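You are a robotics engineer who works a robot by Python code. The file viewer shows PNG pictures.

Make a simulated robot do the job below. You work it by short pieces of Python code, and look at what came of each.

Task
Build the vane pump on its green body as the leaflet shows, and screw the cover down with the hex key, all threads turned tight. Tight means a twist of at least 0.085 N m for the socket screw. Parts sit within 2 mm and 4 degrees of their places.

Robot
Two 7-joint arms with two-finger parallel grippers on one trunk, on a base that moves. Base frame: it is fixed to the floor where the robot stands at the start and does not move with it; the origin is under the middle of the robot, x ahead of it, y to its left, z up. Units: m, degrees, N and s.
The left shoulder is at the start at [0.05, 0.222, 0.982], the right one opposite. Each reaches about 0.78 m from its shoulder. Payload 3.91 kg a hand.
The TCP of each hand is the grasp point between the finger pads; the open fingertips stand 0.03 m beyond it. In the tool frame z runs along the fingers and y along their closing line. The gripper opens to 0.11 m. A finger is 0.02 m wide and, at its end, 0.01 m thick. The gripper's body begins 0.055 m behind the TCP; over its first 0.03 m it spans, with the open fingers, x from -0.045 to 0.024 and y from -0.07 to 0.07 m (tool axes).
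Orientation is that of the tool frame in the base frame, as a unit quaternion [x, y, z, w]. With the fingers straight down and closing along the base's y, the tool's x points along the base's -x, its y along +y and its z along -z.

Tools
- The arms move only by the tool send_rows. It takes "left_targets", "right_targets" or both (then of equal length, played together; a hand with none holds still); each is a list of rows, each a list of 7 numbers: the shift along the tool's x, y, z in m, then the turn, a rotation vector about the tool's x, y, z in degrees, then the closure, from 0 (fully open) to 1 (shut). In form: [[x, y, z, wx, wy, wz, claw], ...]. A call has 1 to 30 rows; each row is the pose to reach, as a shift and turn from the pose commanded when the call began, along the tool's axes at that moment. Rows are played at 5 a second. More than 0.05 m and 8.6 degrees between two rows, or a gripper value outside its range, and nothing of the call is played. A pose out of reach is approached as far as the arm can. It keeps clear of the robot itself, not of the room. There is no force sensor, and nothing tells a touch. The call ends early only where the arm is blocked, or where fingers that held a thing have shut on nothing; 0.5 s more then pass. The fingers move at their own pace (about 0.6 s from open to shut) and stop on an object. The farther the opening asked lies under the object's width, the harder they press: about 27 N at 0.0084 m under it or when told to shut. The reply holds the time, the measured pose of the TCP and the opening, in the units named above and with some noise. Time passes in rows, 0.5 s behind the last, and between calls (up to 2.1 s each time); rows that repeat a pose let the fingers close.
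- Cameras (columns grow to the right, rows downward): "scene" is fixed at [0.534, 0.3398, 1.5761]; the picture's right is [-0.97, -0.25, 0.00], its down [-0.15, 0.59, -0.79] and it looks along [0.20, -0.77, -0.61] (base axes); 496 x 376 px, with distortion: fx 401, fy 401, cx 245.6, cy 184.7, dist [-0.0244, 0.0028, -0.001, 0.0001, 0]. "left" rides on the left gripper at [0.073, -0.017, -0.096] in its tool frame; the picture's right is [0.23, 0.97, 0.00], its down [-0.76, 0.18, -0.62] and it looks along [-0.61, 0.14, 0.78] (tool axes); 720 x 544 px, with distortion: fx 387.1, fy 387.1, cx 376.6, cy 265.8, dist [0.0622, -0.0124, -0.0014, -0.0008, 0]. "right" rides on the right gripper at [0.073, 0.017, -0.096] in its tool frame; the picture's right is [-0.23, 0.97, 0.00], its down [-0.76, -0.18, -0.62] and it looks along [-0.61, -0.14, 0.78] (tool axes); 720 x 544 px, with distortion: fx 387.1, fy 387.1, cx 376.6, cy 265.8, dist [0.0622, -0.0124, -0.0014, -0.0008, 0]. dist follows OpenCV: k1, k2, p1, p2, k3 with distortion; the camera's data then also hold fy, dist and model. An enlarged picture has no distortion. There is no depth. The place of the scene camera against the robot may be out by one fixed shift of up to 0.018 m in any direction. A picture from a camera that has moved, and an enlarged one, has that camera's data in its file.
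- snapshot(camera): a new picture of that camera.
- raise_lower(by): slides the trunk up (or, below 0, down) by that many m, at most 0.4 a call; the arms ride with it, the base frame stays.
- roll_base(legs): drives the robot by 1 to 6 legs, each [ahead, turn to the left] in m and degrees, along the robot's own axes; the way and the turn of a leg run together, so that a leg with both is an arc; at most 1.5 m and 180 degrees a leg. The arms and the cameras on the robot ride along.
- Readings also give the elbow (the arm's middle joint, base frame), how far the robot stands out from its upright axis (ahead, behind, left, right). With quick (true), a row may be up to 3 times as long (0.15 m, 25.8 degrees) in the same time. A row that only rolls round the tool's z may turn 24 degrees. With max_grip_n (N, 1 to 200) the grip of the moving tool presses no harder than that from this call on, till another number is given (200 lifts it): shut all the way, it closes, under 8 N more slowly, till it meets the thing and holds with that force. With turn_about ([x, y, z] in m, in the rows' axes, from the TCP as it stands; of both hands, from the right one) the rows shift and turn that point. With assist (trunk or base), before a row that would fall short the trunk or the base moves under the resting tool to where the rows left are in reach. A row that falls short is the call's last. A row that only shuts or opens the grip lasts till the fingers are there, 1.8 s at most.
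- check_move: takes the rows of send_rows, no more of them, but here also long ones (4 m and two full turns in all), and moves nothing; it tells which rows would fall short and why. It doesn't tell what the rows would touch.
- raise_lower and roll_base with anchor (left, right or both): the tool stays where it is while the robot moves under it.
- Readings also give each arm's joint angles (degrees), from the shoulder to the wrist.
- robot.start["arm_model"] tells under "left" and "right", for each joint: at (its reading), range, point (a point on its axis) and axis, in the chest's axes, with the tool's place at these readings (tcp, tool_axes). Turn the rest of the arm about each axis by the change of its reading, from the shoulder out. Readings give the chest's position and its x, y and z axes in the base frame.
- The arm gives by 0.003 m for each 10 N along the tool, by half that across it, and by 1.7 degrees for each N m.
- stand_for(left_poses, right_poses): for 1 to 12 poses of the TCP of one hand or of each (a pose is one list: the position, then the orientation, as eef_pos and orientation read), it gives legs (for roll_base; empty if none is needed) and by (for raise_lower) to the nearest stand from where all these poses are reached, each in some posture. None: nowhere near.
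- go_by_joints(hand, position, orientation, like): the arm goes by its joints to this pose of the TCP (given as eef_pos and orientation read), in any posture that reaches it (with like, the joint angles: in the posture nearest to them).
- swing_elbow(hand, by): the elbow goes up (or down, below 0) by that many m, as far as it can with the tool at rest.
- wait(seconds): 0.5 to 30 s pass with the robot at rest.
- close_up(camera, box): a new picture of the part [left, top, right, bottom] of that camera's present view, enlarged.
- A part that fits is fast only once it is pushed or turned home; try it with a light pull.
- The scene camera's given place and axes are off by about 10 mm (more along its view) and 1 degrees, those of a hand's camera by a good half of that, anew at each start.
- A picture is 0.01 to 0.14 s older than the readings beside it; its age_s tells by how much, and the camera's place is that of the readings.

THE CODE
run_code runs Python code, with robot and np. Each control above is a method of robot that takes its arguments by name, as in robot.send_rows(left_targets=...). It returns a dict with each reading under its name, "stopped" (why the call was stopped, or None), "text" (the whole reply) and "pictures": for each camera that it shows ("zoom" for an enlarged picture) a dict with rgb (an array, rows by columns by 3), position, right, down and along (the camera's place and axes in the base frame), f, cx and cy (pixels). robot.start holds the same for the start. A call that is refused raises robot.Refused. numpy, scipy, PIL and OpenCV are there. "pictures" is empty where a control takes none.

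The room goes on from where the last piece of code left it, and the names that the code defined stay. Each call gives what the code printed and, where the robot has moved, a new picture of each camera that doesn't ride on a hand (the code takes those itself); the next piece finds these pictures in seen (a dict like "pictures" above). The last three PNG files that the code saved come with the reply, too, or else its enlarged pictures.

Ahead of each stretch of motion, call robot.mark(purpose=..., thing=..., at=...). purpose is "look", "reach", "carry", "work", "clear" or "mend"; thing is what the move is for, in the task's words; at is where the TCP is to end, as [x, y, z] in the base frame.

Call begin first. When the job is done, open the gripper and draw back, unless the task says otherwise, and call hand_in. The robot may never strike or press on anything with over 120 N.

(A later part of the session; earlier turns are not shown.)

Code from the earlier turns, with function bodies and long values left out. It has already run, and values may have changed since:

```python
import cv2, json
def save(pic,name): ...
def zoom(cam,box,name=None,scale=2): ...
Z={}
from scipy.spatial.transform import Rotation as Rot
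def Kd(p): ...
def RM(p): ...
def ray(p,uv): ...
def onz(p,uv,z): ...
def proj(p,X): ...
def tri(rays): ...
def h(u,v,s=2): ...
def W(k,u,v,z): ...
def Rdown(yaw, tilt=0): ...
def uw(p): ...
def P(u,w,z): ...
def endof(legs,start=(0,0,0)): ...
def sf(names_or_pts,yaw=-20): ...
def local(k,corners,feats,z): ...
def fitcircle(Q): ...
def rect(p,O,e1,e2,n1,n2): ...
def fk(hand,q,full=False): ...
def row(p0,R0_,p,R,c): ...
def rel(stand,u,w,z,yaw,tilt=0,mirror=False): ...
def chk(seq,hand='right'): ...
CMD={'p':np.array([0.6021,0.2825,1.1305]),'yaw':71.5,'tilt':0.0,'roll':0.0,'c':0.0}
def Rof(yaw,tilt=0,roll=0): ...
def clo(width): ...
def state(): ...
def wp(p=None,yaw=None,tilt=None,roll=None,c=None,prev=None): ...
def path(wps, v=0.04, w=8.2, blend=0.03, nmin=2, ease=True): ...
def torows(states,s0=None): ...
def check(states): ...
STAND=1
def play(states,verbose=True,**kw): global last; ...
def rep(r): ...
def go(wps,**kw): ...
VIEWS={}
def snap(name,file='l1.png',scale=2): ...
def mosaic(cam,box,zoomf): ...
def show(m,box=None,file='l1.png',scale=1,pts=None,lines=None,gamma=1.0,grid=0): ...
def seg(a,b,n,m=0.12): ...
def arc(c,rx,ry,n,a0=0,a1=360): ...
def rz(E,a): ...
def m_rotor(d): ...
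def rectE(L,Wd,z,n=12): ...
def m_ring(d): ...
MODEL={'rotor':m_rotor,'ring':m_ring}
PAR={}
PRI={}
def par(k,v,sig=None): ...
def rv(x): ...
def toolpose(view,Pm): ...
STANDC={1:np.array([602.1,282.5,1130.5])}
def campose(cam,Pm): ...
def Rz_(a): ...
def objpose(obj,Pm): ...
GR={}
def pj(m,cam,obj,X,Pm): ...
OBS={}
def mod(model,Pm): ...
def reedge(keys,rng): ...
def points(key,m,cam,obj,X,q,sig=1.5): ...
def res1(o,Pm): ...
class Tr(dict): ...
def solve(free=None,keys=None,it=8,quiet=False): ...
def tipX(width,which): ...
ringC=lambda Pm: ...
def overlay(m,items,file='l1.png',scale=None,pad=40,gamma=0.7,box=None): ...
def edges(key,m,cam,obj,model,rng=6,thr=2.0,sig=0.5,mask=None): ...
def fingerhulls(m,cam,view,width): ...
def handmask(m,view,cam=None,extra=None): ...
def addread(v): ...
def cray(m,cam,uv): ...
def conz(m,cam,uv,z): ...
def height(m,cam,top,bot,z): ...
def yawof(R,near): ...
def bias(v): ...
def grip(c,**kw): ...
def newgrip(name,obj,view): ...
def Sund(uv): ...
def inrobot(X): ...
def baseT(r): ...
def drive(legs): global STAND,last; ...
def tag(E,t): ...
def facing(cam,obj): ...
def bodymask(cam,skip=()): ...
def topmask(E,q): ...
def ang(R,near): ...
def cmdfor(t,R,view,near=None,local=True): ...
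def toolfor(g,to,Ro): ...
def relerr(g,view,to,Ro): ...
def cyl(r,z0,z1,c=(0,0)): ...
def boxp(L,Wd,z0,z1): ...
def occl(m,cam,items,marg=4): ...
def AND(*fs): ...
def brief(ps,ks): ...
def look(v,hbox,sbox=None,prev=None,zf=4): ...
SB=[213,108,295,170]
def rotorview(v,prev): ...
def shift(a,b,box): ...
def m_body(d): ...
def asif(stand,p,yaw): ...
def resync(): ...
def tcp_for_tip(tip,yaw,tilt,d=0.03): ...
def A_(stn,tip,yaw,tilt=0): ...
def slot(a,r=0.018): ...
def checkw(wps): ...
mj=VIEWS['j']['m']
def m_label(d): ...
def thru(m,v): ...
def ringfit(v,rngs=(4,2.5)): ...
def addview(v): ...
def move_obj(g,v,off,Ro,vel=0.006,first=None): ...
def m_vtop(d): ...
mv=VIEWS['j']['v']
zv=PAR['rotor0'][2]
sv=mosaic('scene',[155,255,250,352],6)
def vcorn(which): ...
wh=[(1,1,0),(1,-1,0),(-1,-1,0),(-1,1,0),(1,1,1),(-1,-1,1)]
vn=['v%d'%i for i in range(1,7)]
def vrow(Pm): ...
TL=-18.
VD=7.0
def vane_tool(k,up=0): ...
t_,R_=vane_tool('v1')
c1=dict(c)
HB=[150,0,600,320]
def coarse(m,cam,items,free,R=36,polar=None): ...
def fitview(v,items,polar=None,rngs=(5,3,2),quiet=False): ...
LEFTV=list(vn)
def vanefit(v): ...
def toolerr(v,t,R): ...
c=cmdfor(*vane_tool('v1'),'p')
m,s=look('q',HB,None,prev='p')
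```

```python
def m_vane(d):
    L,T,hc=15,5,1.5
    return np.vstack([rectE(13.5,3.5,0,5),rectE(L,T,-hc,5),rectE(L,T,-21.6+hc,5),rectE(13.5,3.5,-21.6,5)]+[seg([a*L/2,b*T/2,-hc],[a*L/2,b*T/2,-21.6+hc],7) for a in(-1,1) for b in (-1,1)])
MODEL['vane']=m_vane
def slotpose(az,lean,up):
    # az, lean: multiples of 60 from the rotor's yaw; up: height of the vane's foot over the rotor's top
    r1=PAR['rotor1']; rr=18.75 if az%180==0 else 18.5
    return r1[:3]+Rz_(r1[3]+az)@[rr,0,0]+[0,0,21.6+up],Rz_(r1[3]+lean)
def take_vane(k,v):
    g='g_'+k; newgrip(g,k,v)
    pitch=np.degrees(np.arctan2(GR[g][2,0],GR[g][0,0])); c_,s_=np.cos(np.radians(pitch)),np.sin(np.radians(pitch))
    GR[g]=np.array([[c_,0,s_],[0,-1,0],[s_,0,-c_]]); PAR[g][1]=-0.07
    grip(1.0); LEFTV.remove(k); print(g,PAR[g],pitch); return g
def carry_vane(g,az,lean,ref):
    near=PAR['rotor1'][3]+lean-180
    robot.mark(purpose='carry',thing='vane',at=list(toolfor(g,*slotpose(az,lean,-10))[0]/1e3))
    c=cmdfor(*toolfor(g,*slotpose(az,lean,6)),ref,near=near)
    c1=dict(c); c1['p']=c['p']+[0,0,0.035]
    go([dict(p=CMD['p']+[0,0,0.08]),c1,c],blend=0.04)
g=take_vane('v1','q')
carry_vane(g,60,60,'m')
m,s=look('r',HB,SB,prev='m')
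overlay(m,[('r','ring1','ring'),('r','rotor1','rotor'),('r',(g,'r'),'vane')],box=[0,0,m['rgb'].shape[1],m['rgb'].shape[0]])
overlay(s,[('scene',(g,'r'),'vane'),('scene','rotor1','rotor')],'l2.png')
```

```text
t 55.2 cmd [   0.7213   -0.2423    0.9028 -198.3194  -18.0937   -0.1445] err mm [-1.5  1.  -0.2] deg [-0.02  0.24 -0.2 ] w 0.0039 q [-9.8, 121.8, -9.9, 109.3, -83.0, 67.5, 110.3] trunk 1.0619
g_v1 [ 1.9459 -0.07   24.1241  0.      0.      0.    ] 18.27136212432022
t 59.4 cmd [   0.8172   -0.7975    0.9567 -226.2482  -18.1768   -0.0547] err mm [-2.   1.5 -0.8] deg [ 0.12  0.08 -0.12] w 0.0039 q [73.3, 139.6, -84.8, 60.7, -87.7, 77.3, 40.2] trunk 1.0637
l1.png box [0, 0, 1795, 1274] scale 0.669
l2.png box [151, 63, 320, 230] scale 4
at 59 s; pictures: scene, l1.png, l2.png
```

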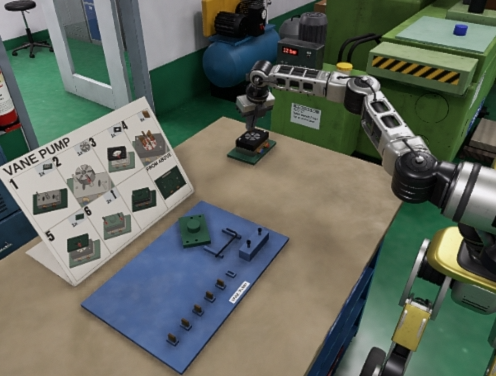

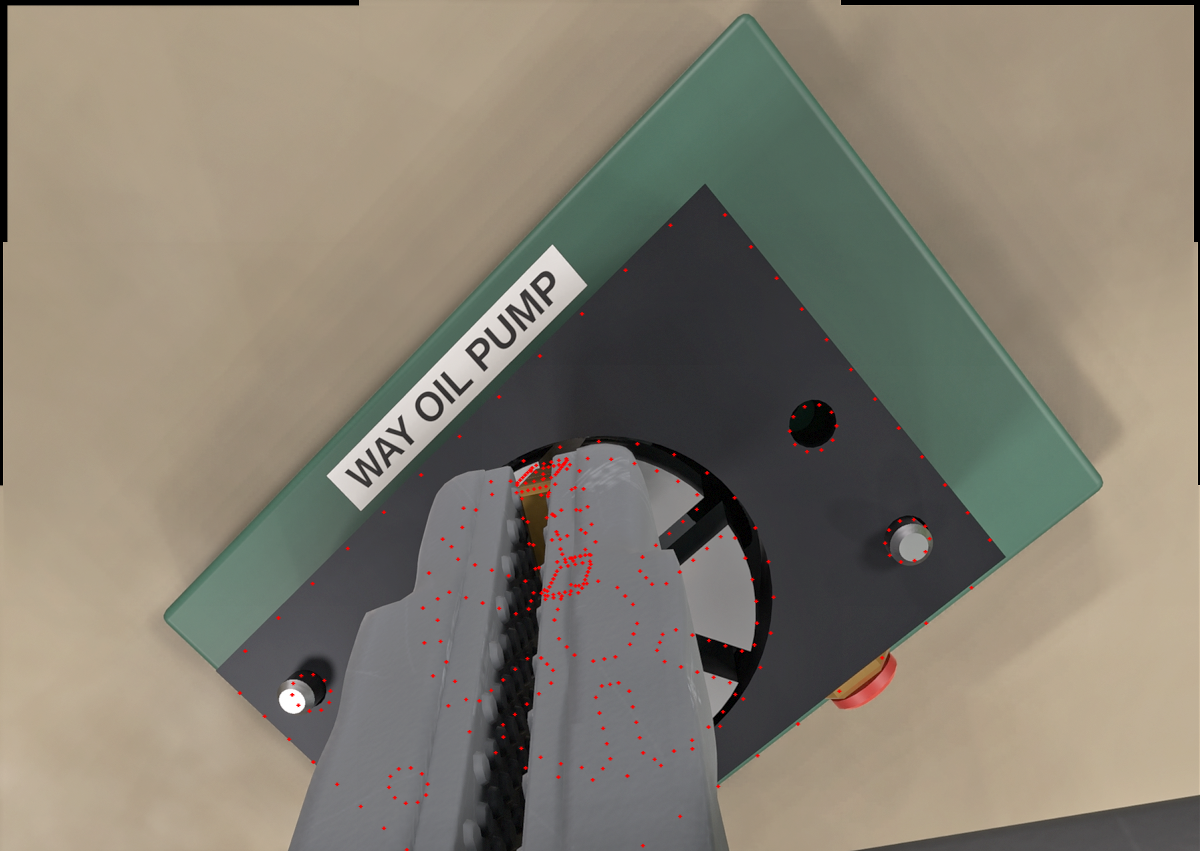

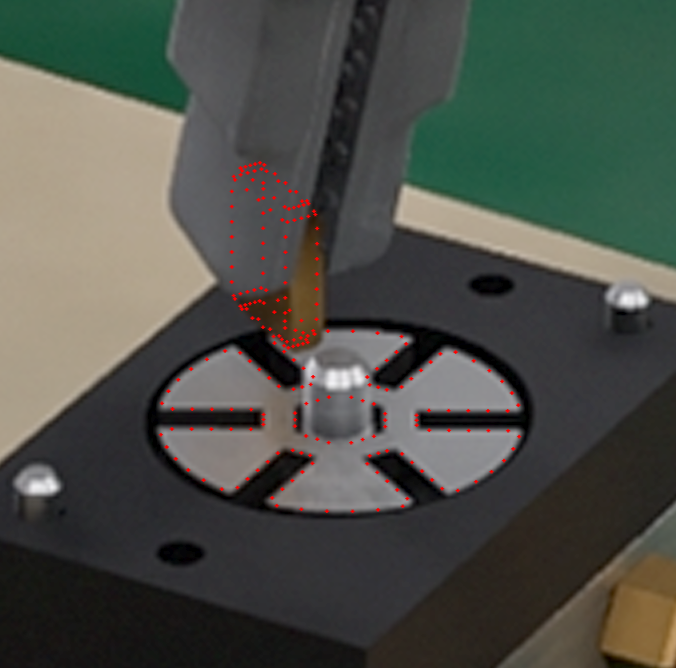

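```python
def pumpfit(v,g=None,extra=()):
    m=VIEWS[v]['m']; base=AND(topmask,handmask(m,v),occl(m,v,[('body',cyl(5,21,31)),('body',cyl(3,22,28,(43,-22))),('body',cyl(3,22,28,(-43,22)))]+([((g,v),boxp(15,5,0,-21.6))] if g else [])+list(extra)))
    fitview(v,[('ring1','ring',base),('rotor1','rotor',base),('body','label',AND(base,occl(m,v,[('body',boxp(104,68,22,-22))])))])
pumpfit('r',g); print(relerr(g,'r',*slotpose(60,60,0)))
def vanezoom(v,g,file='l1.png'):
    z=robot.close_up(camera='right',box=[300,130,420,220])['pictures']['zoom']; VIEWS[v]['zv']=z
    X=[[6.75,1.75,0],[6.75,-1.75,0],[7.5,2.5,-1.5],[7.5,-2.5,-1.5],[7.5,2.5,-20.1],[7.5,-2.5,-20.1],[0,1.75,0],[-3,1.75,0]]
    overlay(z,[(v,(g,v),X)],file,pad=50,scale=4,gamma=.6); print(pj(z,v,(g,v),np.array(X),PAR))
vanezoom('r',g)
overlay(s,[('scene',(g,'r'),[[a*7.5,b*2.5,z] for a in(-1,1) for b in (-1,1) for z in (-1.5,-20.1)]+[[a*6.75,b*1.75,-21.6] for a in(-1,1) for b in (-1,1)])],'l2.png',scale=7,pad=25)
```

```text
shift [-3 -9] t_r [-0.39  1.54 -1.48  0.1   0.23 -0.04] +- [0.03 0.03 0.04 0.03 0.02 0.02]
{'r_ring1ring': (56, 0.09), 'r_rotor1rotor': (13, 0.19), 'r_bodylabel': (32, 0.11)}
(array([-0.5 ,  0.56,  5.11]), array([0.1 , 0.35, 0.23]))
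l1.png box [209, 213, 429, 546] scale 4
[[272.0106 339.1599]
 [332.8431 325.9708]
 [259.7232 324.6029]
 [345.8568 305.8372]
 [302.9587 280.7543]
 [379.1373 263.997 ]
 [301.0018 456.9644]
 [313.5785 508.0696]]
l2.png box [184, 82, 255, 176] scale 7
at 59 s; pictures: l1.png, l2.png
```

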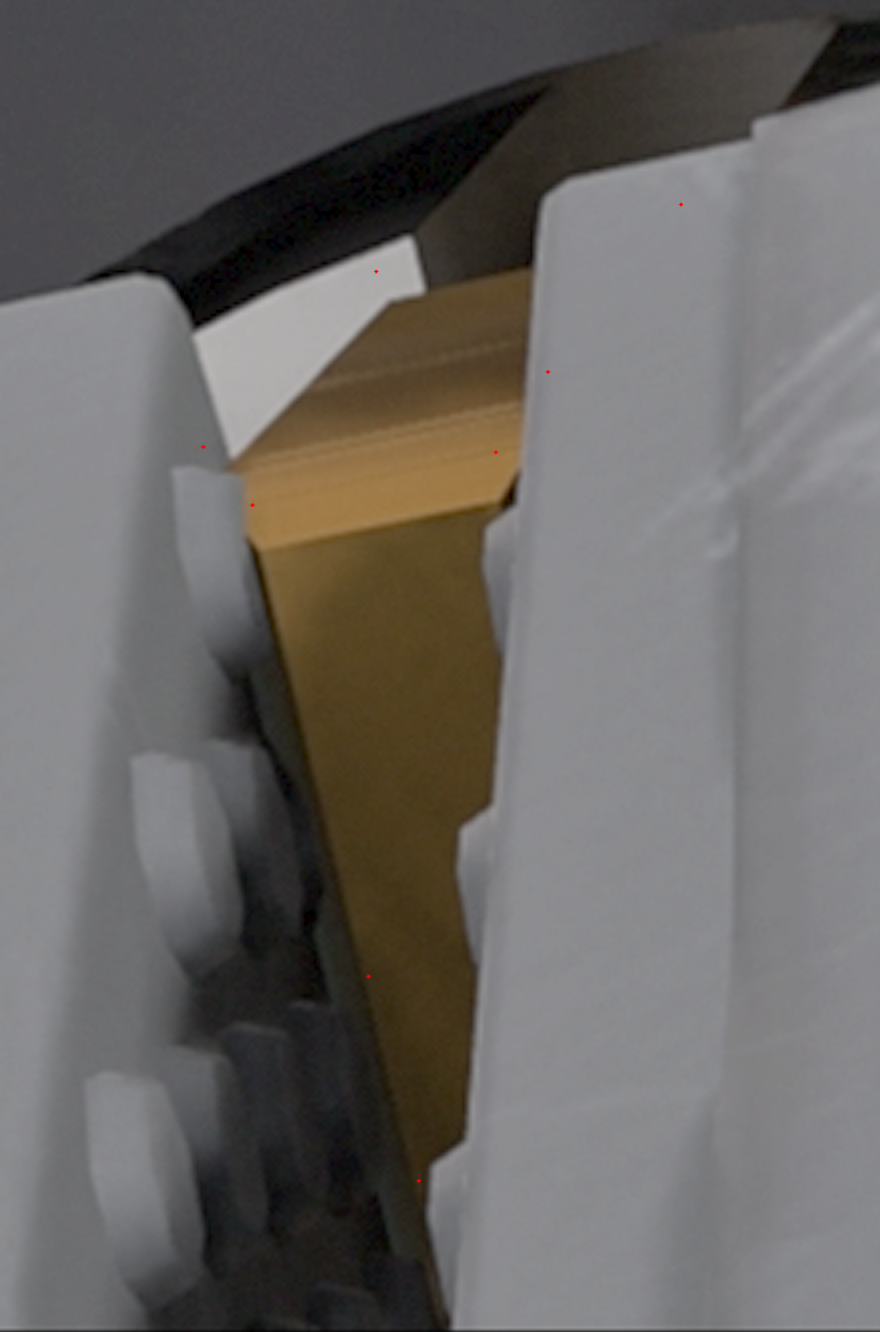

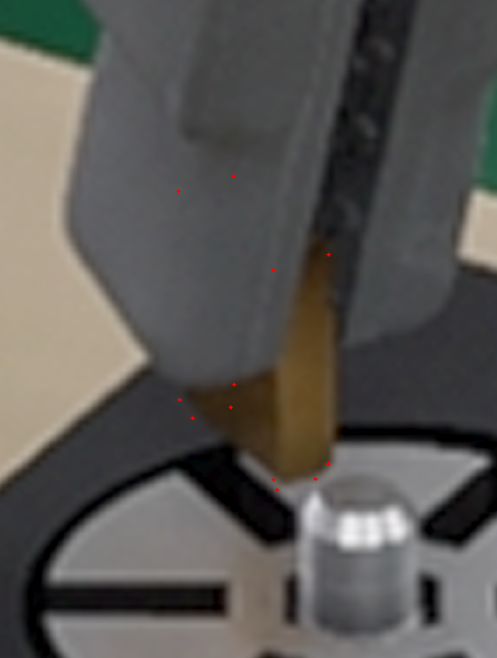

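```python
def m_vin(d): return np.vstack([seg([6.75,-1.5,0],[6.75,1.5,0],6),seg([0,1.75,0],[6.3,1.75,0],6),seg([7.5,0.4,-20.1],[7.5,2.3,-20.1],6),seg([7.5,2.5,-4],[7.5,2.5,-19],6)])
MODEL['vin']=m_vin
def vinfit(v,g,manual=None,file='l1.png'):
    z=VIEWS[v]['zv']; key=v+'_vin'
    if g not in PRI: PRI[g]=(PAR[g].copy(),np.array([1,.2,.4,.3,1,.2]))
    if manual is not None:
        points(key,z,v,(g,v),[[6.75,1.75,0],[7.5,2.5,-20.1]][:len(manual)],manual,1); solve([g],[key],quiet=True)
    else:
        best=[];x0=PAR[g].copy(); im=cv2.GaussianBlur(np.sqrt(z['rgb'].astype('f4')),(0,0),1.5); gx=cv2.Sobel(im,cv2.CV_32F,1,0);gy=cv2.Sobel(im,cv2.CV_32F,0,1)
        E=m_vin(0)
        for dx in np.arange(-1.6,1.61,0.04):
            q=pj(z,v,(g,v),E[:,:3]+[dx,0,0],PAR); T=pj(z,v,(g,v),E[:,:3]+[dx,0,0]+0.05*E[:,3:],PAR)-q; T/=np.linalg.norm(T,axis=1)[:,None]
            i=np.round(q).astype(int); gg=np.linalg.norm(-gx[i[:,1],i[:,0]]*T[:,1:]+gy[i[:,1],i[:,0]]*T[:,:1],axis=1); best.append((np.sqrt(gg).sum(),dx))
        dx=max(best)[1]; PAR[g][:3]+=GR[g]@[dx,0,0]
    for rng in (4,2.5):
        edges(key,z,v,(g,v),'vin',rng,thr=1); solve([g],[key],quiet=True)
    brief([g],[key]); overlay(z,[(v,(g,v),'vin')],file,pad=30,scale=2.5,gamma=.6)
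vinfit('r',g)
print(relerr(g,'r',*slotpose(60,60,0)))
def sloterr(g,v,az,lean):
    t0,R0__=slotpose(az,lean,0); t,R=objpose((g,v),PAR); e=R0__.T@(t+R@[0,0,-21.6]-t0+[0,0,21.6])
    print('foot (along, across, up)',np.round(e,2),'rot',np.round(Rot.from_matrix(R0__.T@R).as_rotvec(degrees=True),2)); return e
e=sloterr(g,'r',60,60)
```

```text
g_v1 [ 1.34 -0.14 23.95 -0.23  0.45 -0.02] +- [0.17 0.07 0.37 0.13 0.06 0.17]
{'r_vin': (24, 0.12)}
l1.png box [242, 251, 363, 484] scale 2.5
(array([-0.89,  1.07,  5.08]), array([-0.39,  0.2 ,  0.18]))
foot (along, across, up) [-1.33 -0.06  5.08] rot [-0.41 -0.15  0.18]
at 59 s; pictures: l1.png
```

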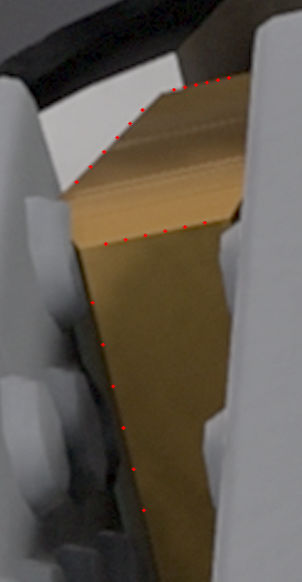

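```python
VC=[0]
def vlook(g,az,lean,prev,sb=None):
    VC[0]+=1; v='w%d'%VC[0]; look(v,[170,20,580,320],sb,prev=prev); pumpfit(v,g); return v,sloterr(g,v,az,lean)
def nudge(e,az,lean,up,gain=0.85,vel=0.005):
    R_=slotpose(az,lean,0)[1]; d=R_@np.array([-gain*e[0],-gain*e[1],up-e[2]])/1e3
    if up<0: return go([dict(p=CMD['p']+[d[0],d[1],-max(e[2],0.5)/1e3]),dict(p=CMD['p']+d)],v=vel,blend=0.0005)
    return go([dict(p=CMD['p']+d)],v=vel)
nudge(e,60,60,1.5); v,e=vlook(g,60,60,'r',SB)
show(VIEWS[v]['s'],[150,80,320,230],'l1.png',4);
```

```text
t 60.2 cmd [   0.818    -0.7983    0.9531 -226.2482  -18.1768   -0.0547] err mm [-1.2  0.7 -0.6] deg [ 0.22  0.28 -0.24] w 0.0039 q [73.6, 139.2, -85.2, 60.2, -87.8, 77.1, 40.0] trunk 1.0637
shift [3 2] t_w1 [ 0.12  1.43 -1.15  0.16  0.26 -0.08] +- [0.03 0.03 0.04 0.03 0.02 0.02]
{'w1_ring1ring': (52, 0.07), 'w1_rotor1rotor': (12, 0.16), 'w1_bodylabel': (32, 0.13)}
foot (along, across, up) [0.18 0.29 1.82] rot [-0.4  -0.08  0.15]
at 60 s; pictures: scene, l1.png
```

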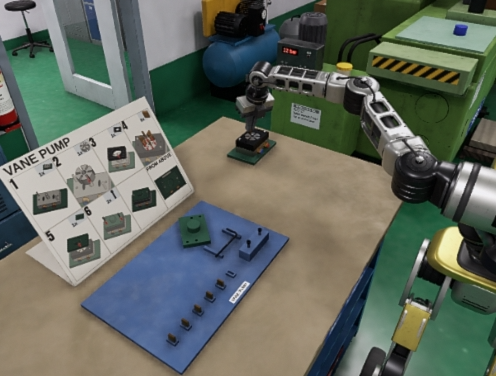

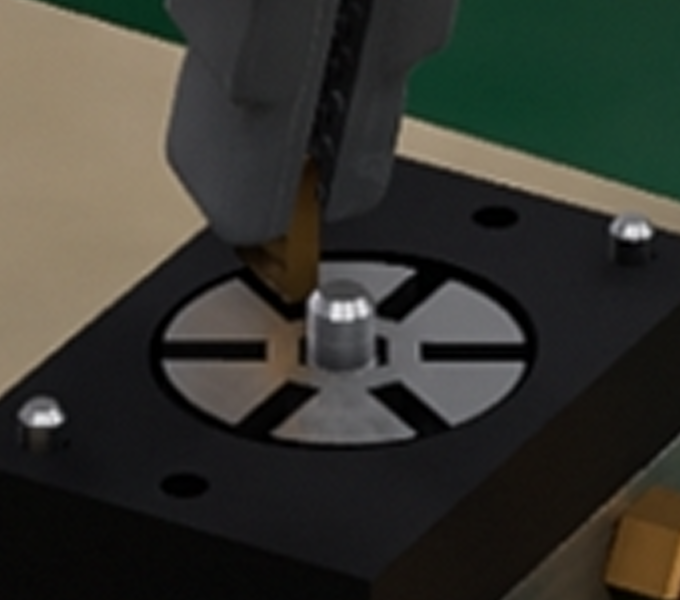

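```python
def maxdepth(g):
    Rg_=rv(PAR[g][3:])@GR[g]; z=min((Rg_.T@(np.array([x,0,30.])-PAR[g][:3]))[2] for x in (-10,10)); return 21.6+z-1.6
D=maxdepth(g); print(D)
nudge(e,60,60,-D); v,e=vlook(g,60,60,v,SB)
VIEWS[v]['zv']=z=robot.close_up(camera='right',box=[300,130,420,220])['pictures']['zoom']
overlay(z,[(v,(g,v),'vin')],'l2.png',pad=30,scale=2.5,gamma=.6)
show(VIEWS[v]['s'],[150,80,320,230],'l1.png',4);
```

```text
10.775800574191546
t 61.4 cmd [   0.8177   -0.7984    0.9406 -226.2482  -18.1768   -0.0547] err mm [-0.7  2.1  0.1] deg [ 0.06  0.23 -0.15] w 0.0039 q [74.9, 139.2, -87.1, 60.9, -88.3, 75.6, 40.6] trunk 1.0637
shift [1 0] t_w2 [ 0.28  1.48 -0.9   0.11  0.25 -0.06] +- [0.02 0.02 0.03 0.03 0.02 0.02]
{'w2_ring1ring': (53, 0.1), 'w2_rotor1rotor': (9, 0.15), 'w2_bodylabel': (32, 0.11)}
foot (along, across, up) [  0.13   0.17 -10.52] rot [-0.43 -0.13  0.17]
l2.png box [242, 251, 363, 484] scale 2.5
at 61 s; pictures: scene, l2.png, l1.png
```

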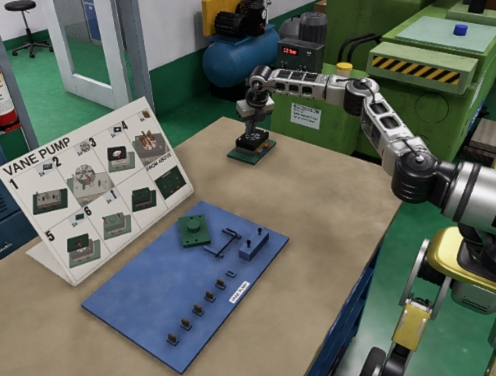

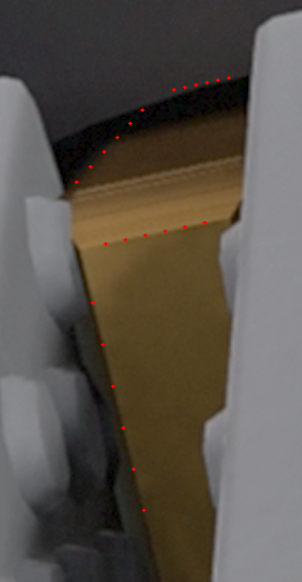

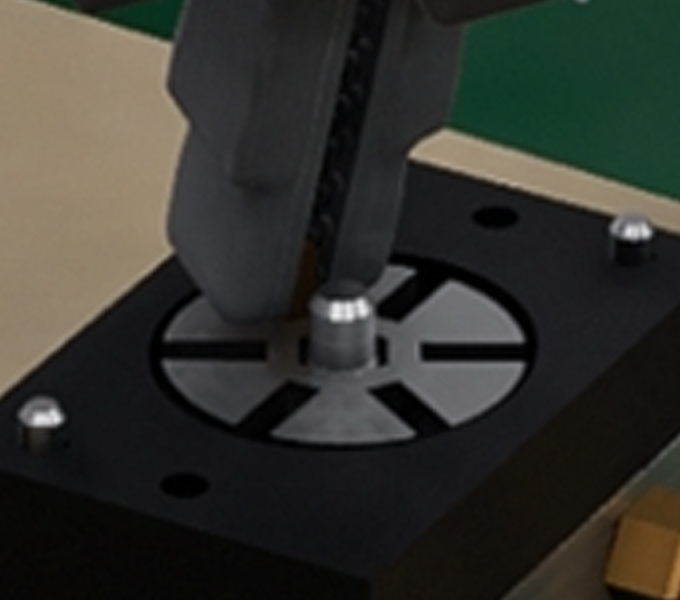

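```python
def release_vane(az,lean,prev):
    robot.mark(purpose='clear',thing='vane',at=list(CMD['p']+[0,0,0.05]))
    grip(clo(0.018))
    VC[0]+=1; v='w%d'%VC[0]; m,s=look(v,[170,20,580,320],SB,prev=prev); pumpfit(v)
    t,R=slotpose(az,lean,-21.6); k='in%d'%az; par(k,np.r_[t,PAR['rotor1'][3]+lean])
    overlay(m,[(v,k,'vtop')],'l1.png',pad=110,scale=2); show(s,[150,80,320,230],'l2.png',4); return v
v=release_vane(60,60,v)
```

```text
t 62.0 cmd [   0.8177   -0.7984    0.9406 -226.2482  -18.1768   -0.0547] err mm [-0.9  2.6  0. ] deg [ 0.06  0.23 -0.15] w 0.0181 q [74.8, 139.3, -87.1, 61.1, -88.3, 75.6, 40.8] trunk 1.0637
shift [ 0 -5] t_w3 [-0.03  1.95 -1.14  0.14  0.16 -0.09] +- [0.02 0.02 0.03 0.02 0.02 0.02]
{'w3_ring1ring': (45, 0.28), 'w3_rotor1rotor': (39, 0.28), 'w3_bodylabel': (31, 0.05)}
l1.png box [612, 521, 899, 893] scale 2
at 62 s; pictures: scene, l1.png, l2.png
```

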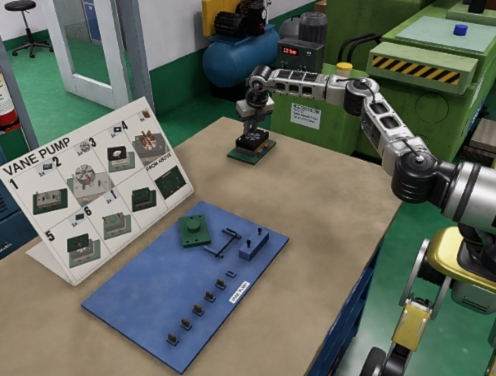

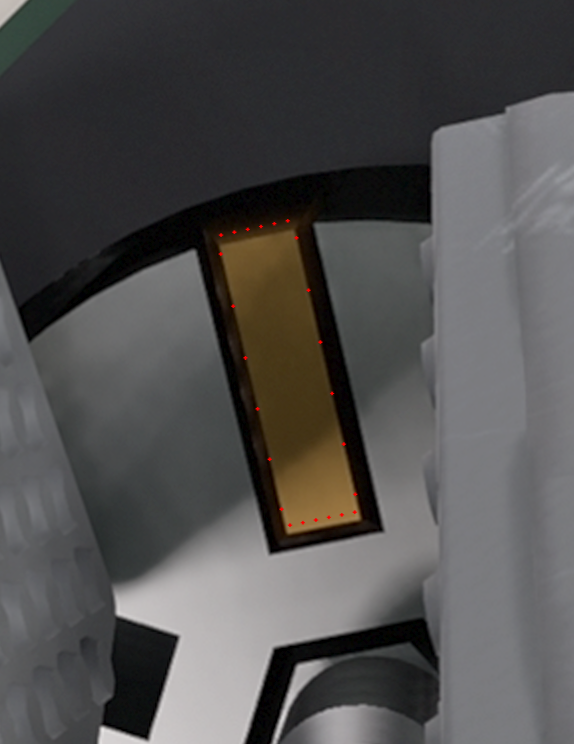

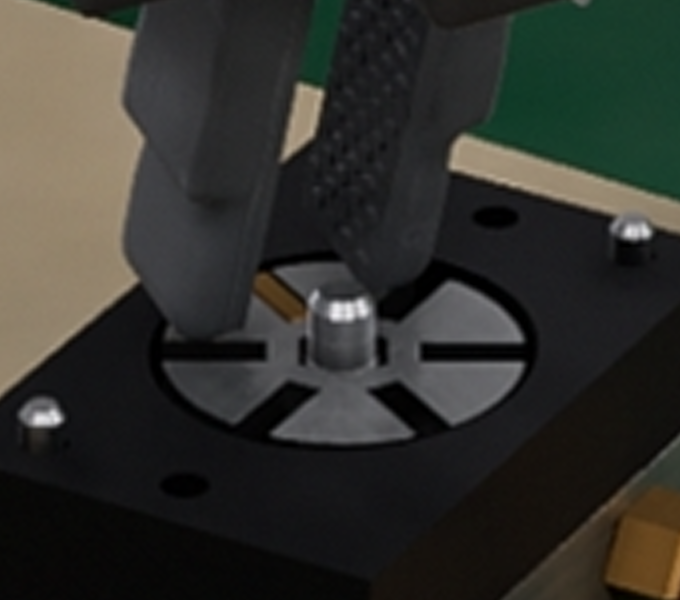

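```python
def reach_vane(k,ref):
    t_,R_=vane_tool(k); robot.mark(purpose='reach',thing='vane',at=list(t_/1e3))
    c=cmdfor(*vane_tool(k,16),ref,near=-200); c1=dict(c); c1['p']=c['p']+[0,0,0.05]
    go([dict(p=CMD['p']+[0,0,0.05]),c1,c],blend=0.03)
    VC[0]+=1; v='w%d'%VC[0]; look(v,[150,60,480,300],None,prev=ref); vanefit(v); e,er=toolerr(v,*vane_tool(k,16)); print(e,er)
    assert np.abs(e).max()<4
    c=cmdfor(*vane_tool(k),v); go([c],v=0.012)
    VC[0]+=1; v2='w%d'%VC[0]; look(v2,[150,60,480,300],None,prev=v); vanefit(v2); e,er=toolerr(v2,*vane_tool(k)); print(e,er)
    assert abs(e[1])<0.9 and np.abs(e).max()<1.8
    return v,v2
def at_slot(g,az,lean,ref):
    VC[0]+=1; v='w%d'%VC[0]; look(v,[170,20,580,320],SB,prev=ref); pumpfit(v,g)
    VIEWS[v]['zv']=robot.close_up(camera='right',box=[300,130,420,220])['pictures']['zoom']; vinfit(v,g)
    overlay(VIEWS[v]['s'],[('scene',(g,v),[[a*7.5,b*2.5,z] for a in(-1,1) for b in (-1,1) for z in (-1.5,-20.1)])],'l2.png',scale=4,box=[150,80,320,240])
    return v,sloterr(g,v,az,lean)
vp,vq=reach_vane('v2','p')
g=take_vane('v2',vq); az,lean=120,120
carry_vane(g,az,lean,'r'); v,e=at_slot(g,az,lean,'r')
```

```text
t 66.5 cmd [   0.7339   -0.2044    0.9188 -198.297   -18.0937   -0.1445] err mm [-1.1  2.1  0.3] deg [-0.07  0.02 -0.1 ] w 0.0181 q [57.8, 78.2, -45.8, 100.6, -111.9, 108.7, 103.7] trunk 1.0621
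shift [-1 -1] t_w4 [-1.11  1.01 -0.23 -0.08  0.03 -0.08] +- [0.05 0.03 0.1  0.06 0.07 0.02]
{'w4_v2vtop': (24, 0.15), 'w4_v3vtop': (14, 0.08), 'w4_v4vtop': (24, 0.08)}
[ 0.16  0.27 -0.77] [-0.26  0.09 -0.05]
t 67.6 cmd [   0.7341   -0.2043    0.9021 -198.3527  -18.0019    0.1309] err mm [-1.   1.9  0. ] deg [-0.31  0.12 -0.25] w 0.0181 q [55.6, 78.7, -46.6, 100.8, -112.3, 105.8, 104.5] trunk 1.062
shift [5 5] t_w5 [-0.59  1.14 -0.06 -0.22  0.09 -0.15] +- [0.03 0.03 0.09 0.06 0.07 0.03]
{'w5_v2vtop': (21, 0.14), 'w5_v3vtop': (16, 0.11), 'w5_v4vtop': (2, 0.33)}
[ 0.48 -0.2  -0.02] [-0.17 -0.02  0.02]
t 68.2 cmd [   0.7341   -0.2043    0.9021 -198.3527  -18.0019    0.1309] err mm [-0.9  1.4  0. ] deg [ 0.25  0.03 -0.16] w 0.004 q [55.4, 79.1, -46.5, 101.0, -111.9, 105.2, 104.6] trunk 1.062
g_v2 [ 1.6838 -0.07   23.3594  0.      0.      0.    ] 17.98087694687196
t 72.5 cmd [   0.8208   -0.7892    0.957  -166.46    -18.2039   -0.1229] err mm [ 0.1  1.9 -0.8] deg [-0.18  0.01 -0.06] w 0.004 q [87.3, 137.7, -73.6, 51.0, -88.9, 86.4, -29.3] trunk 1.0625
shift [-8 14] t_w6 [ 0.7   1.04 -1.99 -0.12 -0.1   0.08] +- [0.03 0.04 0.03 0.03 0.02 0.02]
{'w6_ring1ring': (64, 0.1), 'w6_rotor1rotor': (8, 0.24), 'w6_bodylabel': (32, 0.14)}
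g_v2 [ 1.32 -0.09 23.28  0.22  0.34 -0.  ] +- [0.17 0.07 0.37 0.12 0.06 0.17]
{'w6_vin': (24, 0.12)}
l1.png box [241, 256, 360, 491] scale 2.5
l2.png box [150, 80, 320, 240] scale 4
foot (along, across, up) [ 0.91 -0.83  5.5 ] rot [-0.08 -0.61  0.2 ]
at 72 s; pictures: scene, l1.png, l2.png
```

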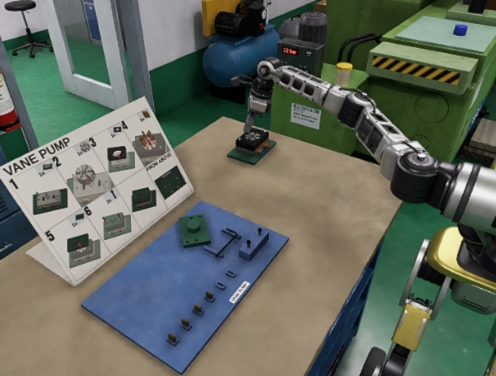

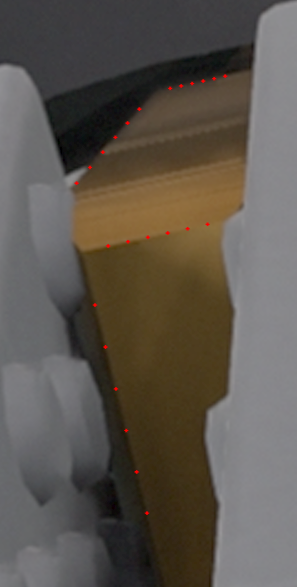

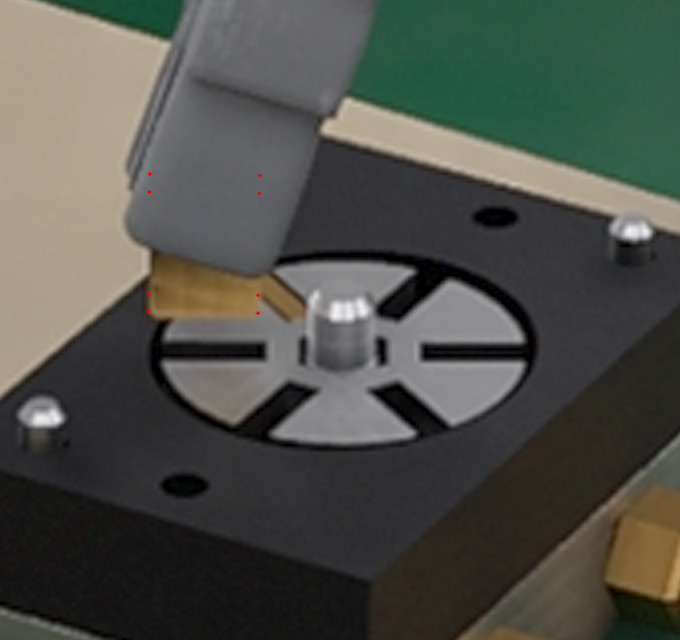

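```python
def insert_vane(g,az,lean,v,e):
    for i in range(2):
        if abs(e[0])<0.5 and abs(e[1])<0.45 and (i>0 or max(abs(e[:2]))<0.3): break
        nudge(e,az,lean,1.8-0.6*i); v,e=vlook(g,az,lean,v)
    assert abs(e[0])<0.7 and abs(e[1])<0.6
    D=maxdepth(g); nudge(e,az,lean,-D); v,e=vlook(g,az,lean,v)
    z=robot.close_up(camera='right',box=[300,130,420,220])['pictures']['zoom']
    edges('tmp',z,v,(g,v),'vin',8,thr=1,mask=lambda E,q:np.arange(len(E))<12); slip=np.median(np.abs(res1(OBS['tmp'],PAR))); del OBS['tmp']
    print('depth wanted',D,'slip px',slip)
    assert e[2]<-D+1.5 and slip<2.5
    return release_vane(az,lean,v)
vh=v; v=insert_vane(g,az,lean,v,e)
```

```text
t 73.3 cmd [   0.8199   -0.7887    0.9533 -166.46    -18.2039   -0.1229] err mm [-2.4  0.6 -0.3] deg [-0.07  0.02 -0.04] w 0.004 q [87.8, 138.2, -74.1, 51.7, -88.9, 86.2, -29.1] trunk 1.0628
shift [ -7 -13] t_w7 [-0.42  0.19 -0.59 -0.12 -0.08  0.03] +- [0.03 0.03 0.02 0.03 0.02 0.02]
{'w7_ring1ring': (68, 0.12), 'w7_rotor1rotor': (9, 0.27), 'w7_bodylabel': (32, 0.12)}
foot (along, across, up) [-1.17 -0.7   3.19] rot [-0.08 -0.59  0.15]
t 74.0 cmd [   0.8207   -0.7879    0.9513 -166.46    -18.2039   -0.1229] err mm [-2.5  1.6 -0.6] deg [-0.07  0.02 -0.04] w 0.004 q [88.1, 138.2, -74.5, 52.0, -89.0, 86.0, -28.9] trunk 1.0628
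shift [5 1] t_w8 [-0.38  0.69 -0.99 -0.08 -0.05  0.06] +- [0.02 0.03 0.02 0.03 0.02 0.02]
{'w8_ring1ring': (67, 0.12), 'w8_rotor1rotor': (12, 0.43), 'w8_bodylabel': (32, 0.11)}
foot (along, across, up) [-0.04  0.42  0.8 ] rot [-0.03 -0.57  0.17]
t 75.1 cmd [   0.8208   -0.7882    0.9403 -166.46    -18.2039   -0.1229] err mm [-2.1  1.1 -1.3] deg [-0.07  0.02 -0.04] w 0.004 q [89.5, 138.4, -76.1, 52.5, -89.4, 84.8, -28.8] trunk 1.0628
shift [4 6] t_w9 [ 0.15  1.18 -1.05 -0.11 -0.05  0.05] +- [0.02 0.03 0.02 0.03 0.02 0.02]
{'w9_ring1ring': (64, 0.13), 'w9_rotor1rotor': (9, 0.29), 'w9_bodylabel': (32, 0.07)}
foot (along, across, up) [  0.62   0.38 -10.23] rot [-0.07 -0.56  0.16]
depth wanted 10.164987353618086 slip px 0.19923541461615968
t 75.7 cmd [   0.8208   -0.7882    0.9403 -166.46    -18.2039   -0.1229] err mm [-2.2  1.  -1.3] deg [-0.07  0.02 -0.04] w 0.0181 q [89.5, 138.4, -76.1, 52.5, -89.4, 84.8, -28.8] trunk 1.0628
shift [-1 -1] t_w10 [ 0.02  0.93 -1.01  0.02 -0.1  -0.  ] +- [0.02 0.02 0.02 0.02 0.02 0.02]
{'w10_ring1ring': (54, 0.25), 'w10_rotor1rotor': (38, 0.33), 'w10_bodylabel': (32, 0.09)}
l1.png box [612, 532, 899, 904] scale 2
at 76 s; pictures: scene, l1.png, l2.png
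```

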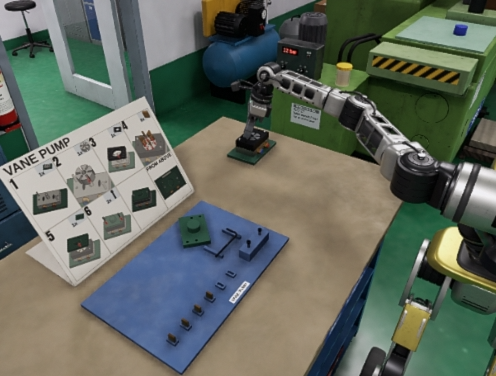

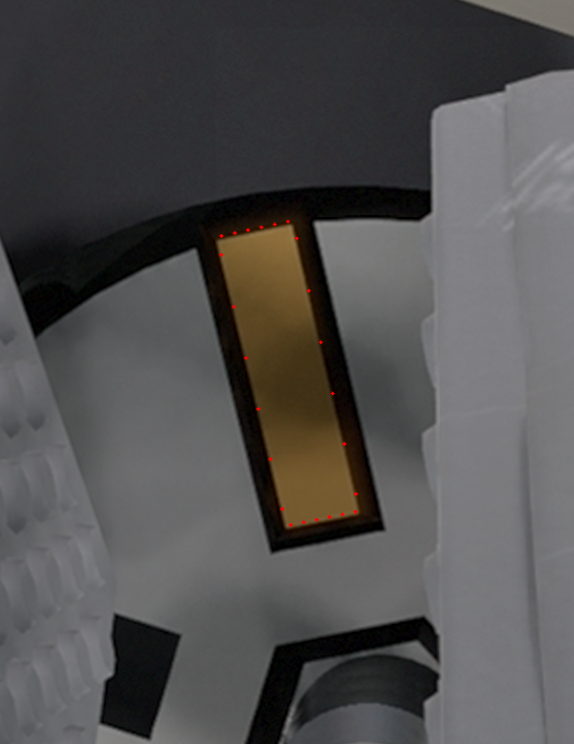

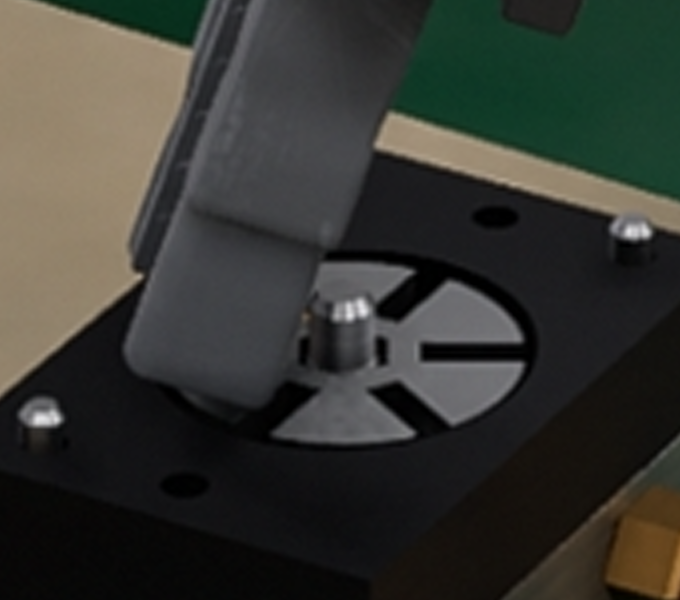

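```python
TMEAN=np.array([0.05,1.25,-1.0])
def insert_vane(g,az,lean,v,e):
    for i in range(2):
        ee=e-(0.55 if i==0 else 0.35)*slotpose(az,lean,0)[1].T@(PAR['t_'+v][:3]-TMEAN)
        if max(abs(e[0]),abs(ee[0]))<0.6 and max(abs(e[1]),abs(ee[1]))<0.5: break
        nudge(ee,az,lean,2.2-0.7*i,gain=1); v,e=vlook(g,az,lean,v)
    assert abs(e[0])<0.8 and abs(e[1])<0.7
    ee=e-0.35*slotpose(az,lean,0)[1].T@(PAR['t_'+v][:3]-TMEAN)
    D=maxdepth(g); nudge(ee,az,lean,-D,gain=1); v,e=vlook(g,az,lean,v)
    z=robot.close_up(camera='right',box=[300,130,420,220])['pictures']['zoom']
    edges('tmp',z,v,(g,v),'vin',8,thr=1,mask=lambda E,q:np.arange(len(E))<12); slip=np.median(np.abs(res1(OBS['tmp'],PAR))); del OBS['tmp']
    print('depth wanted',D,'slip px',slip)
    assert e[2]<-D+1.5 and slip<2.5
    return release_vane(az,lean,v)
vp,vq=reach_vane('v3',vp)
g=take_vane('v3',vq); az,lean=0,0
carry_vane(g,az,lean,'w2'); v,e=at_slot(g,az,lean,'w2')
```

```text
t 80.2 cmd [   0.7467   -0.1663    0.9181 -198.3744  -18.0019    0.1309] err mm [ 0.3  2.2 -0.2] deg [-0.12  0.09  0.04] w 0.0181 q [68.5, 71.5, -56.0, 91.0, -114.7, 107.6, 100.8] trunk 1.0618
shift [ 8 10] t_w11 [ 0.41  1.2  -0.84 -0.03  0.09  0.21] +- [0.05 0.03 0.1  0.06 0.07 0.02]
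{'w11_v3vtop': (24, 0.1), 'w11_v4vtop': (13, 0.07), 'w11_v5vtop': (24, 0.07)}
[ 1.09 -0.72  1.01] [ 0.12 -0.08 -0.27]
t 81.1 cmd [   0.7452   -0.1665    0.9027 -198.6557  -18.078     0.1019] err mm [0.1 0.9 0.7] deg [ 0.11  0.12 -0.1 ] w 0.0181 q [66.6, 71.9, -56.5, 91.8, -114.7, 105.7, 102.6] trunk 1.0618
shift [-11 -11] t_w12 [-0.83  0.47  0.31  0.08  0.12 -0.04] +- [0.03 0.03 0.09 0.07 0.07 0.03]
{'w12_v3vtop': (24, 0.13), 'w12_v4vtop': (21, 0.06)}
[-0.58  1.08 -1.39] [ 0.01 -0.07  0.27]
Traceback (most recent call last):
  File "code63", line 16, in <module>
    vp,vq=reach_vane('v3',vp)
          ~~~~~~~~~~^^^^^^^^^
  File "code61", line 10, in reach_vane
    assert abs(e[1])<0.9 and np.abs(e).max()<1.8
           ^^^^^^^^^^^^^^^^^^^^^^^^^^^^^^^^^^^^^
AssertionError
at 81 s; pictures: scene, 767_zoom.png, 768_zoom.png, 769_zoom.png
```

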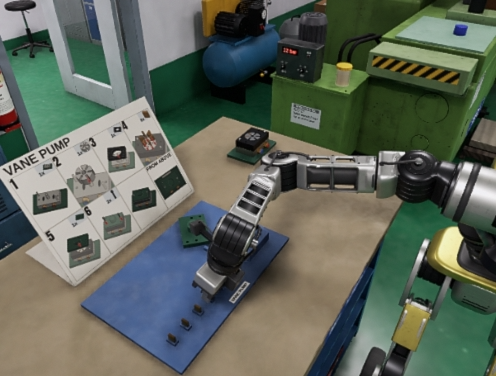

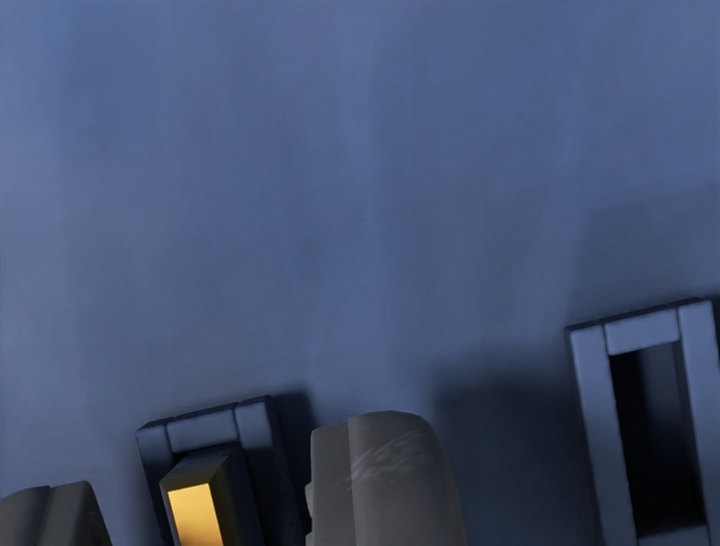

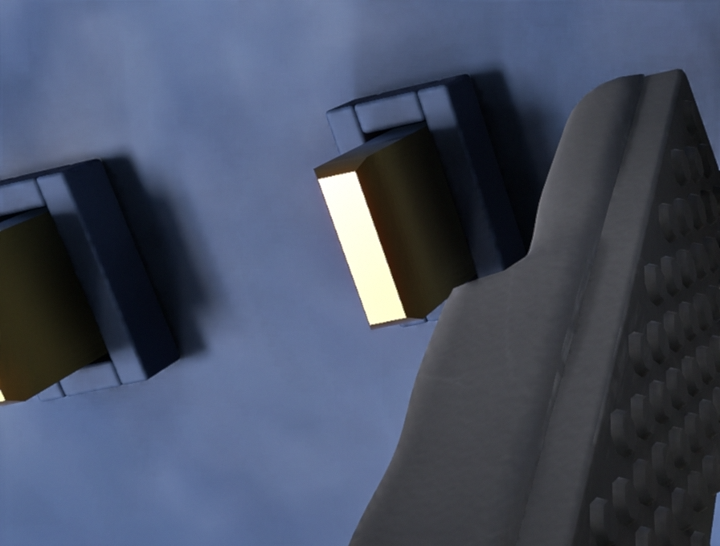

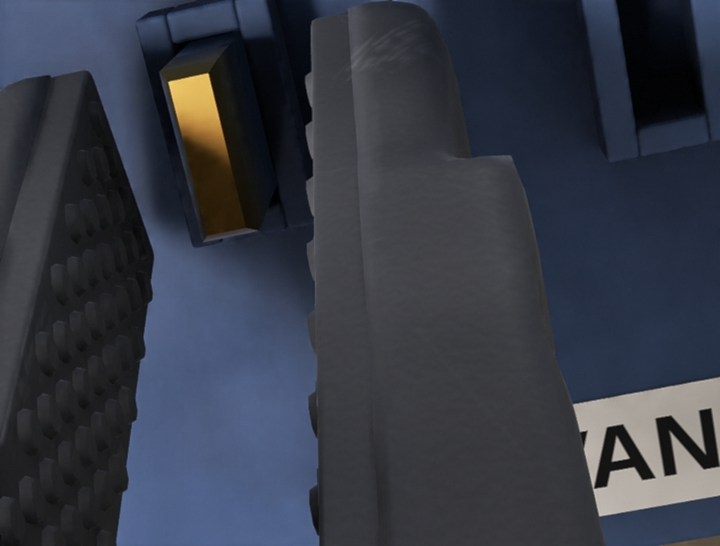

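```python
def take_vane(k,v):
    g='g_'+k; newgrip(g,k,v); e,er=toolerr(v,*vane_tool(k))
    pitch=np.degrees(np.arctan2(GR[g][2,0],GR[g][0,0])); c_,s_=np.cos(np.radians(pitch)),np.sin(np.radians(pitch))
    GR[g]=np.array([[c_,0,s_],[0,-1,0],[s_,0,-c_]])
    if abs(e[1])>0.7 or abs(e[2])>1.2:
        d=-0.8*e; p=CMD['p']+vane_tool(k)[1]@d/1e3; PAR[g][:3]-=d
        play([wp(p=p),wp(p=p,c=1.0)])
    else: grip(1.0)
    PAR[g][1]=-0.1; LEFTV.remove(k); print(g,PAR[g],pitch); assert 0.003<last['right_gripper_width']<0.0055; return g
TMEAN_T=np.array([-0.85,0.85,0.0])
def cmd_mean(t,R,tm,near):
    b=PAR['b_%d'%STAND]; Rb=rv(b[3:]); c=STANDC[STAND]; y,ti,ro=ang(Rb.T@R,near)
    return dict(p=(Rb.T@(t-tm-b[:3]-c)+c)/1e3,yaw=y,tilt=ti,roll=ro)
def reach_vane(k):
    t_,R_=vane_tool(k); robot.mark(purpose='reach',thing='vane',at=list(t_/1e3))
    c=cmd_mean(*vane_tool(k,16),TMEAN_T,-200); c1=dict(c); c1['p']=c['p']+[0,0,0.05]
    wps=[dict(p=CMD['p']+[0,0,0.05]),c1,c]
    t=checkw(wps+[cmd_mean(*vane_tool(k,-1),TMEAN_T,-200)])[0]; assert 'every row' in t,t
    go(wps,blend=0.03)
    VC[0]+=1; v='w%d'%VC[0]; look(v,[150,60,480,300],None,prev='w5'); vanefit(v); e,er=toolerr(v,*vane_tool(k,16)); print(e,er)
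    assert np.abs(e).max()<4
    go([cmd_mean(*vane_tool(k),0.65*TMEAN_T+0.35*PAR['t_'+v][:3],-200)],v=0.012)
    VC[0]+=1; v2='w%d'%VC[0]; look(v2,[150,60,480,300],None,prev=v); vanefit(v2); e,er=toolerr(v2,*vane_tool(k)); print(e,er)
    assert np.abs(e).max()<2.5
    return v,v2
g=take_vane('v3','w12'); az,lean=0,0
carry_vane(g,az,lean,'w2'); v,e=at_slot(g,az,lean,'w2')
```

```text
t 81.9 cmd [   0.7462   -0.1659    0.9018 -198.6557  -18.078     0.1019] err mm [-1.2  2.3  0.5] deg [ 0.13  0.24 -0.11] w 0.0038 q [66.6, 71.6, -56.5, 91.3, -114.9, 105.6, 102.2] trunk 1.0617
g_v3 [ 2.2652 -0.1    23.6148  0.      0.      0.    ] 17.93407461386634
NOT MOVED: right hand would fall short: row 6, 7, 8, 9, 10, 11, 12, 13, 14, 15, 16, 17, 18, 19, 20, 21 (row 6: joint 6 at its end (1 is at the shoulder); short by 0.018 m and 2.0 degrees; another posture of the arm reaches the last pose; with assist the robot looks for a place from which the rows are in reach)
Traceback (most recent call last):
  File "code64", line 28, in <module>
    carry_vane(g,az,lean,'w2'); v,e=at_slot(g,az,lean,'w2')
    ~~~~~~~~~~^^^^^^^^^^^^^^^^
  File "code55", line 20, in carry_vane
    go([dict(p=CMD['p']+[0,0,0.08]),c1,c],blend=0.04)
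    ~~^^^^^^^^^^^^^^^^^^^^^^^^^^^^^^^^^^^^^^^^^^^^^^^
  File "code19", line 67, in go
    if 'every row' not in t: print('NOT MOVED:',t); raise RuntimeError('reach')
                                                    ^^^^^^^^^^^^^^^^^^^^^^^^^^^
RuntimeError: reach
at 82 s; pictures: scene
```

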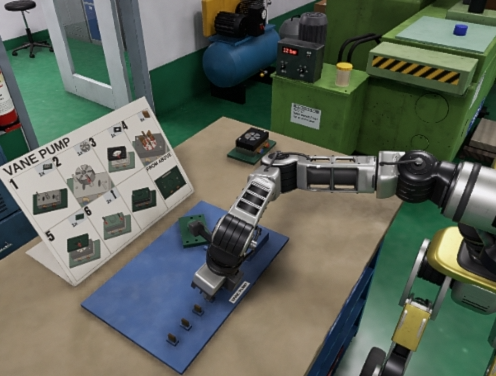

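```python
def vane_path(g,az,lean,f=None,fy=None,tl=None,dz=0):
    near=PAR['rotor1'][3]+lean-180
    c=cmd_mean(*toolfor(g,*slotpose(az,lean,6)),TMEAN,near)
    c1=dict(c); c1['p']=c['p']+[0,0,0.035]; a=dict(p=CMD['p']+[0,0,0.08])
    if f is None: return [a,c1,c]
    mid=dict(p=a['p']*(1-f)+c1['p']*f+[0,0,dz],yaw=CMD['yaw']*(1-fy)+c['yaw']*fy,tilt=tl)
    return [a,mid,c1,c]
for f,fy,tl in [(0.5,0.5,0),(0.5,0.3,0),(0.5,0.0,-18),(0.7,0.3,-18),(0.7,0.3,0),(0.9,0.3,-18),(0.5,0.5,-9)]:
    ss=path(vane_path(g,0,0,f,fy,tl),blend=0.04); print(f,fy,tl,len(ss),check(ss)[:170])
for a_,l_ in [(240,60),(300,120),(180,0),(180,180)]:
    ss=path(vane_path(g,a_,l_),blend=0.04); print(a_,l_,len(ss),check(ss)[:170])
```

```text
0.5 0.5 0 21 every row is in reach
0.5 0.3 0 21 every row is in reach
0.5 0.0 -18 23 every row is in reach
0.7 0.3 -18 23 every row is in reach
0.7 0.3 0 23 every row is in reach
0.9 0.3 -18 26 every row is in reach
0.5 0.5 -9 21 every row is in reach
240 60 20 every row is in reach
300 120 20 every row is in reach
180 0 20 right hand would fall short: row 6, 7, 8, 9, 10, 11, 12, 13, 14, 15, 16, 17, 18, 19, 20 (row 6: joint 6 at its end (1 is at the shoulder); short by 0.018 m and 3.0 degree
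180 180 20 right hand would fall short: row 18, 19, 20 (row 18: the arm is stretched; short by 0.004 m and 1.0 degrees; no clear posture reaches the last pose from here; it does wit
at 82 s; pictures: scene
```

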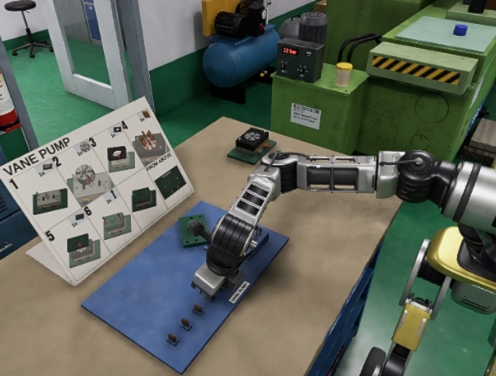

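```python
def carry_vane(g,az,lean):
    robot.mark(purpose='carry',thing='vane',at=list(toolfor(g,*slotpose(az,lean,-10))[0]/1e3))
    for opt in ([()] if lean else [])+[(0.5,0.4,-5),(0.5,0.3,0),(0.7,0.3,0)]:
        wps=vane_path(g,az,lean,*opt)
        if 'every row' in check(path(wps,blend=0.04)): return go(wps,blend=0.04)
    raise RuntimeError('no path')
carry_vane(g,az,lean); v,e=at_slot(g,az,lean,'w2')
```

```text
t 86.5 cmd [   0.8082   -0.8       0.9566 -286.5416  -17.8934    0.003 ] err mm [-2.5  2.8 -2.4] deg [-0.28 -0.05 -0.23] w 0.0038 q [68.7, 128.2, -84.6, 45.2, -90.8, 92.5, 94.7] trunk 1.0625
shift [-13  -8] t_w13 [-0.79  2.97 -1.52 -0.16 -0.11 -0.05] +- [0.06 0.06 0.06 0.07 0.07 0.02]
{'w13_ring1ring': (49, 0.09), 'w13_rotor1rotor': (10, 0.26)}
g_v3 [ 2.07 -0.07 23.62  0.52  0.35  0.05] +- [0.17 0.07 0.37 0.12 0.06 0.17]
{'w13_vin': (24, 0.11)}
l1.png box [237, 243, 356, 476] scale 2.5
l2.png box [150, 80, 320, 240] scale 4
foot (along, across, up) [-1.37 -1.02  5.43] rot [ 0.66 -0.48  0.06]
at 87 s; pictures: scene, l1.png, l2.png
```

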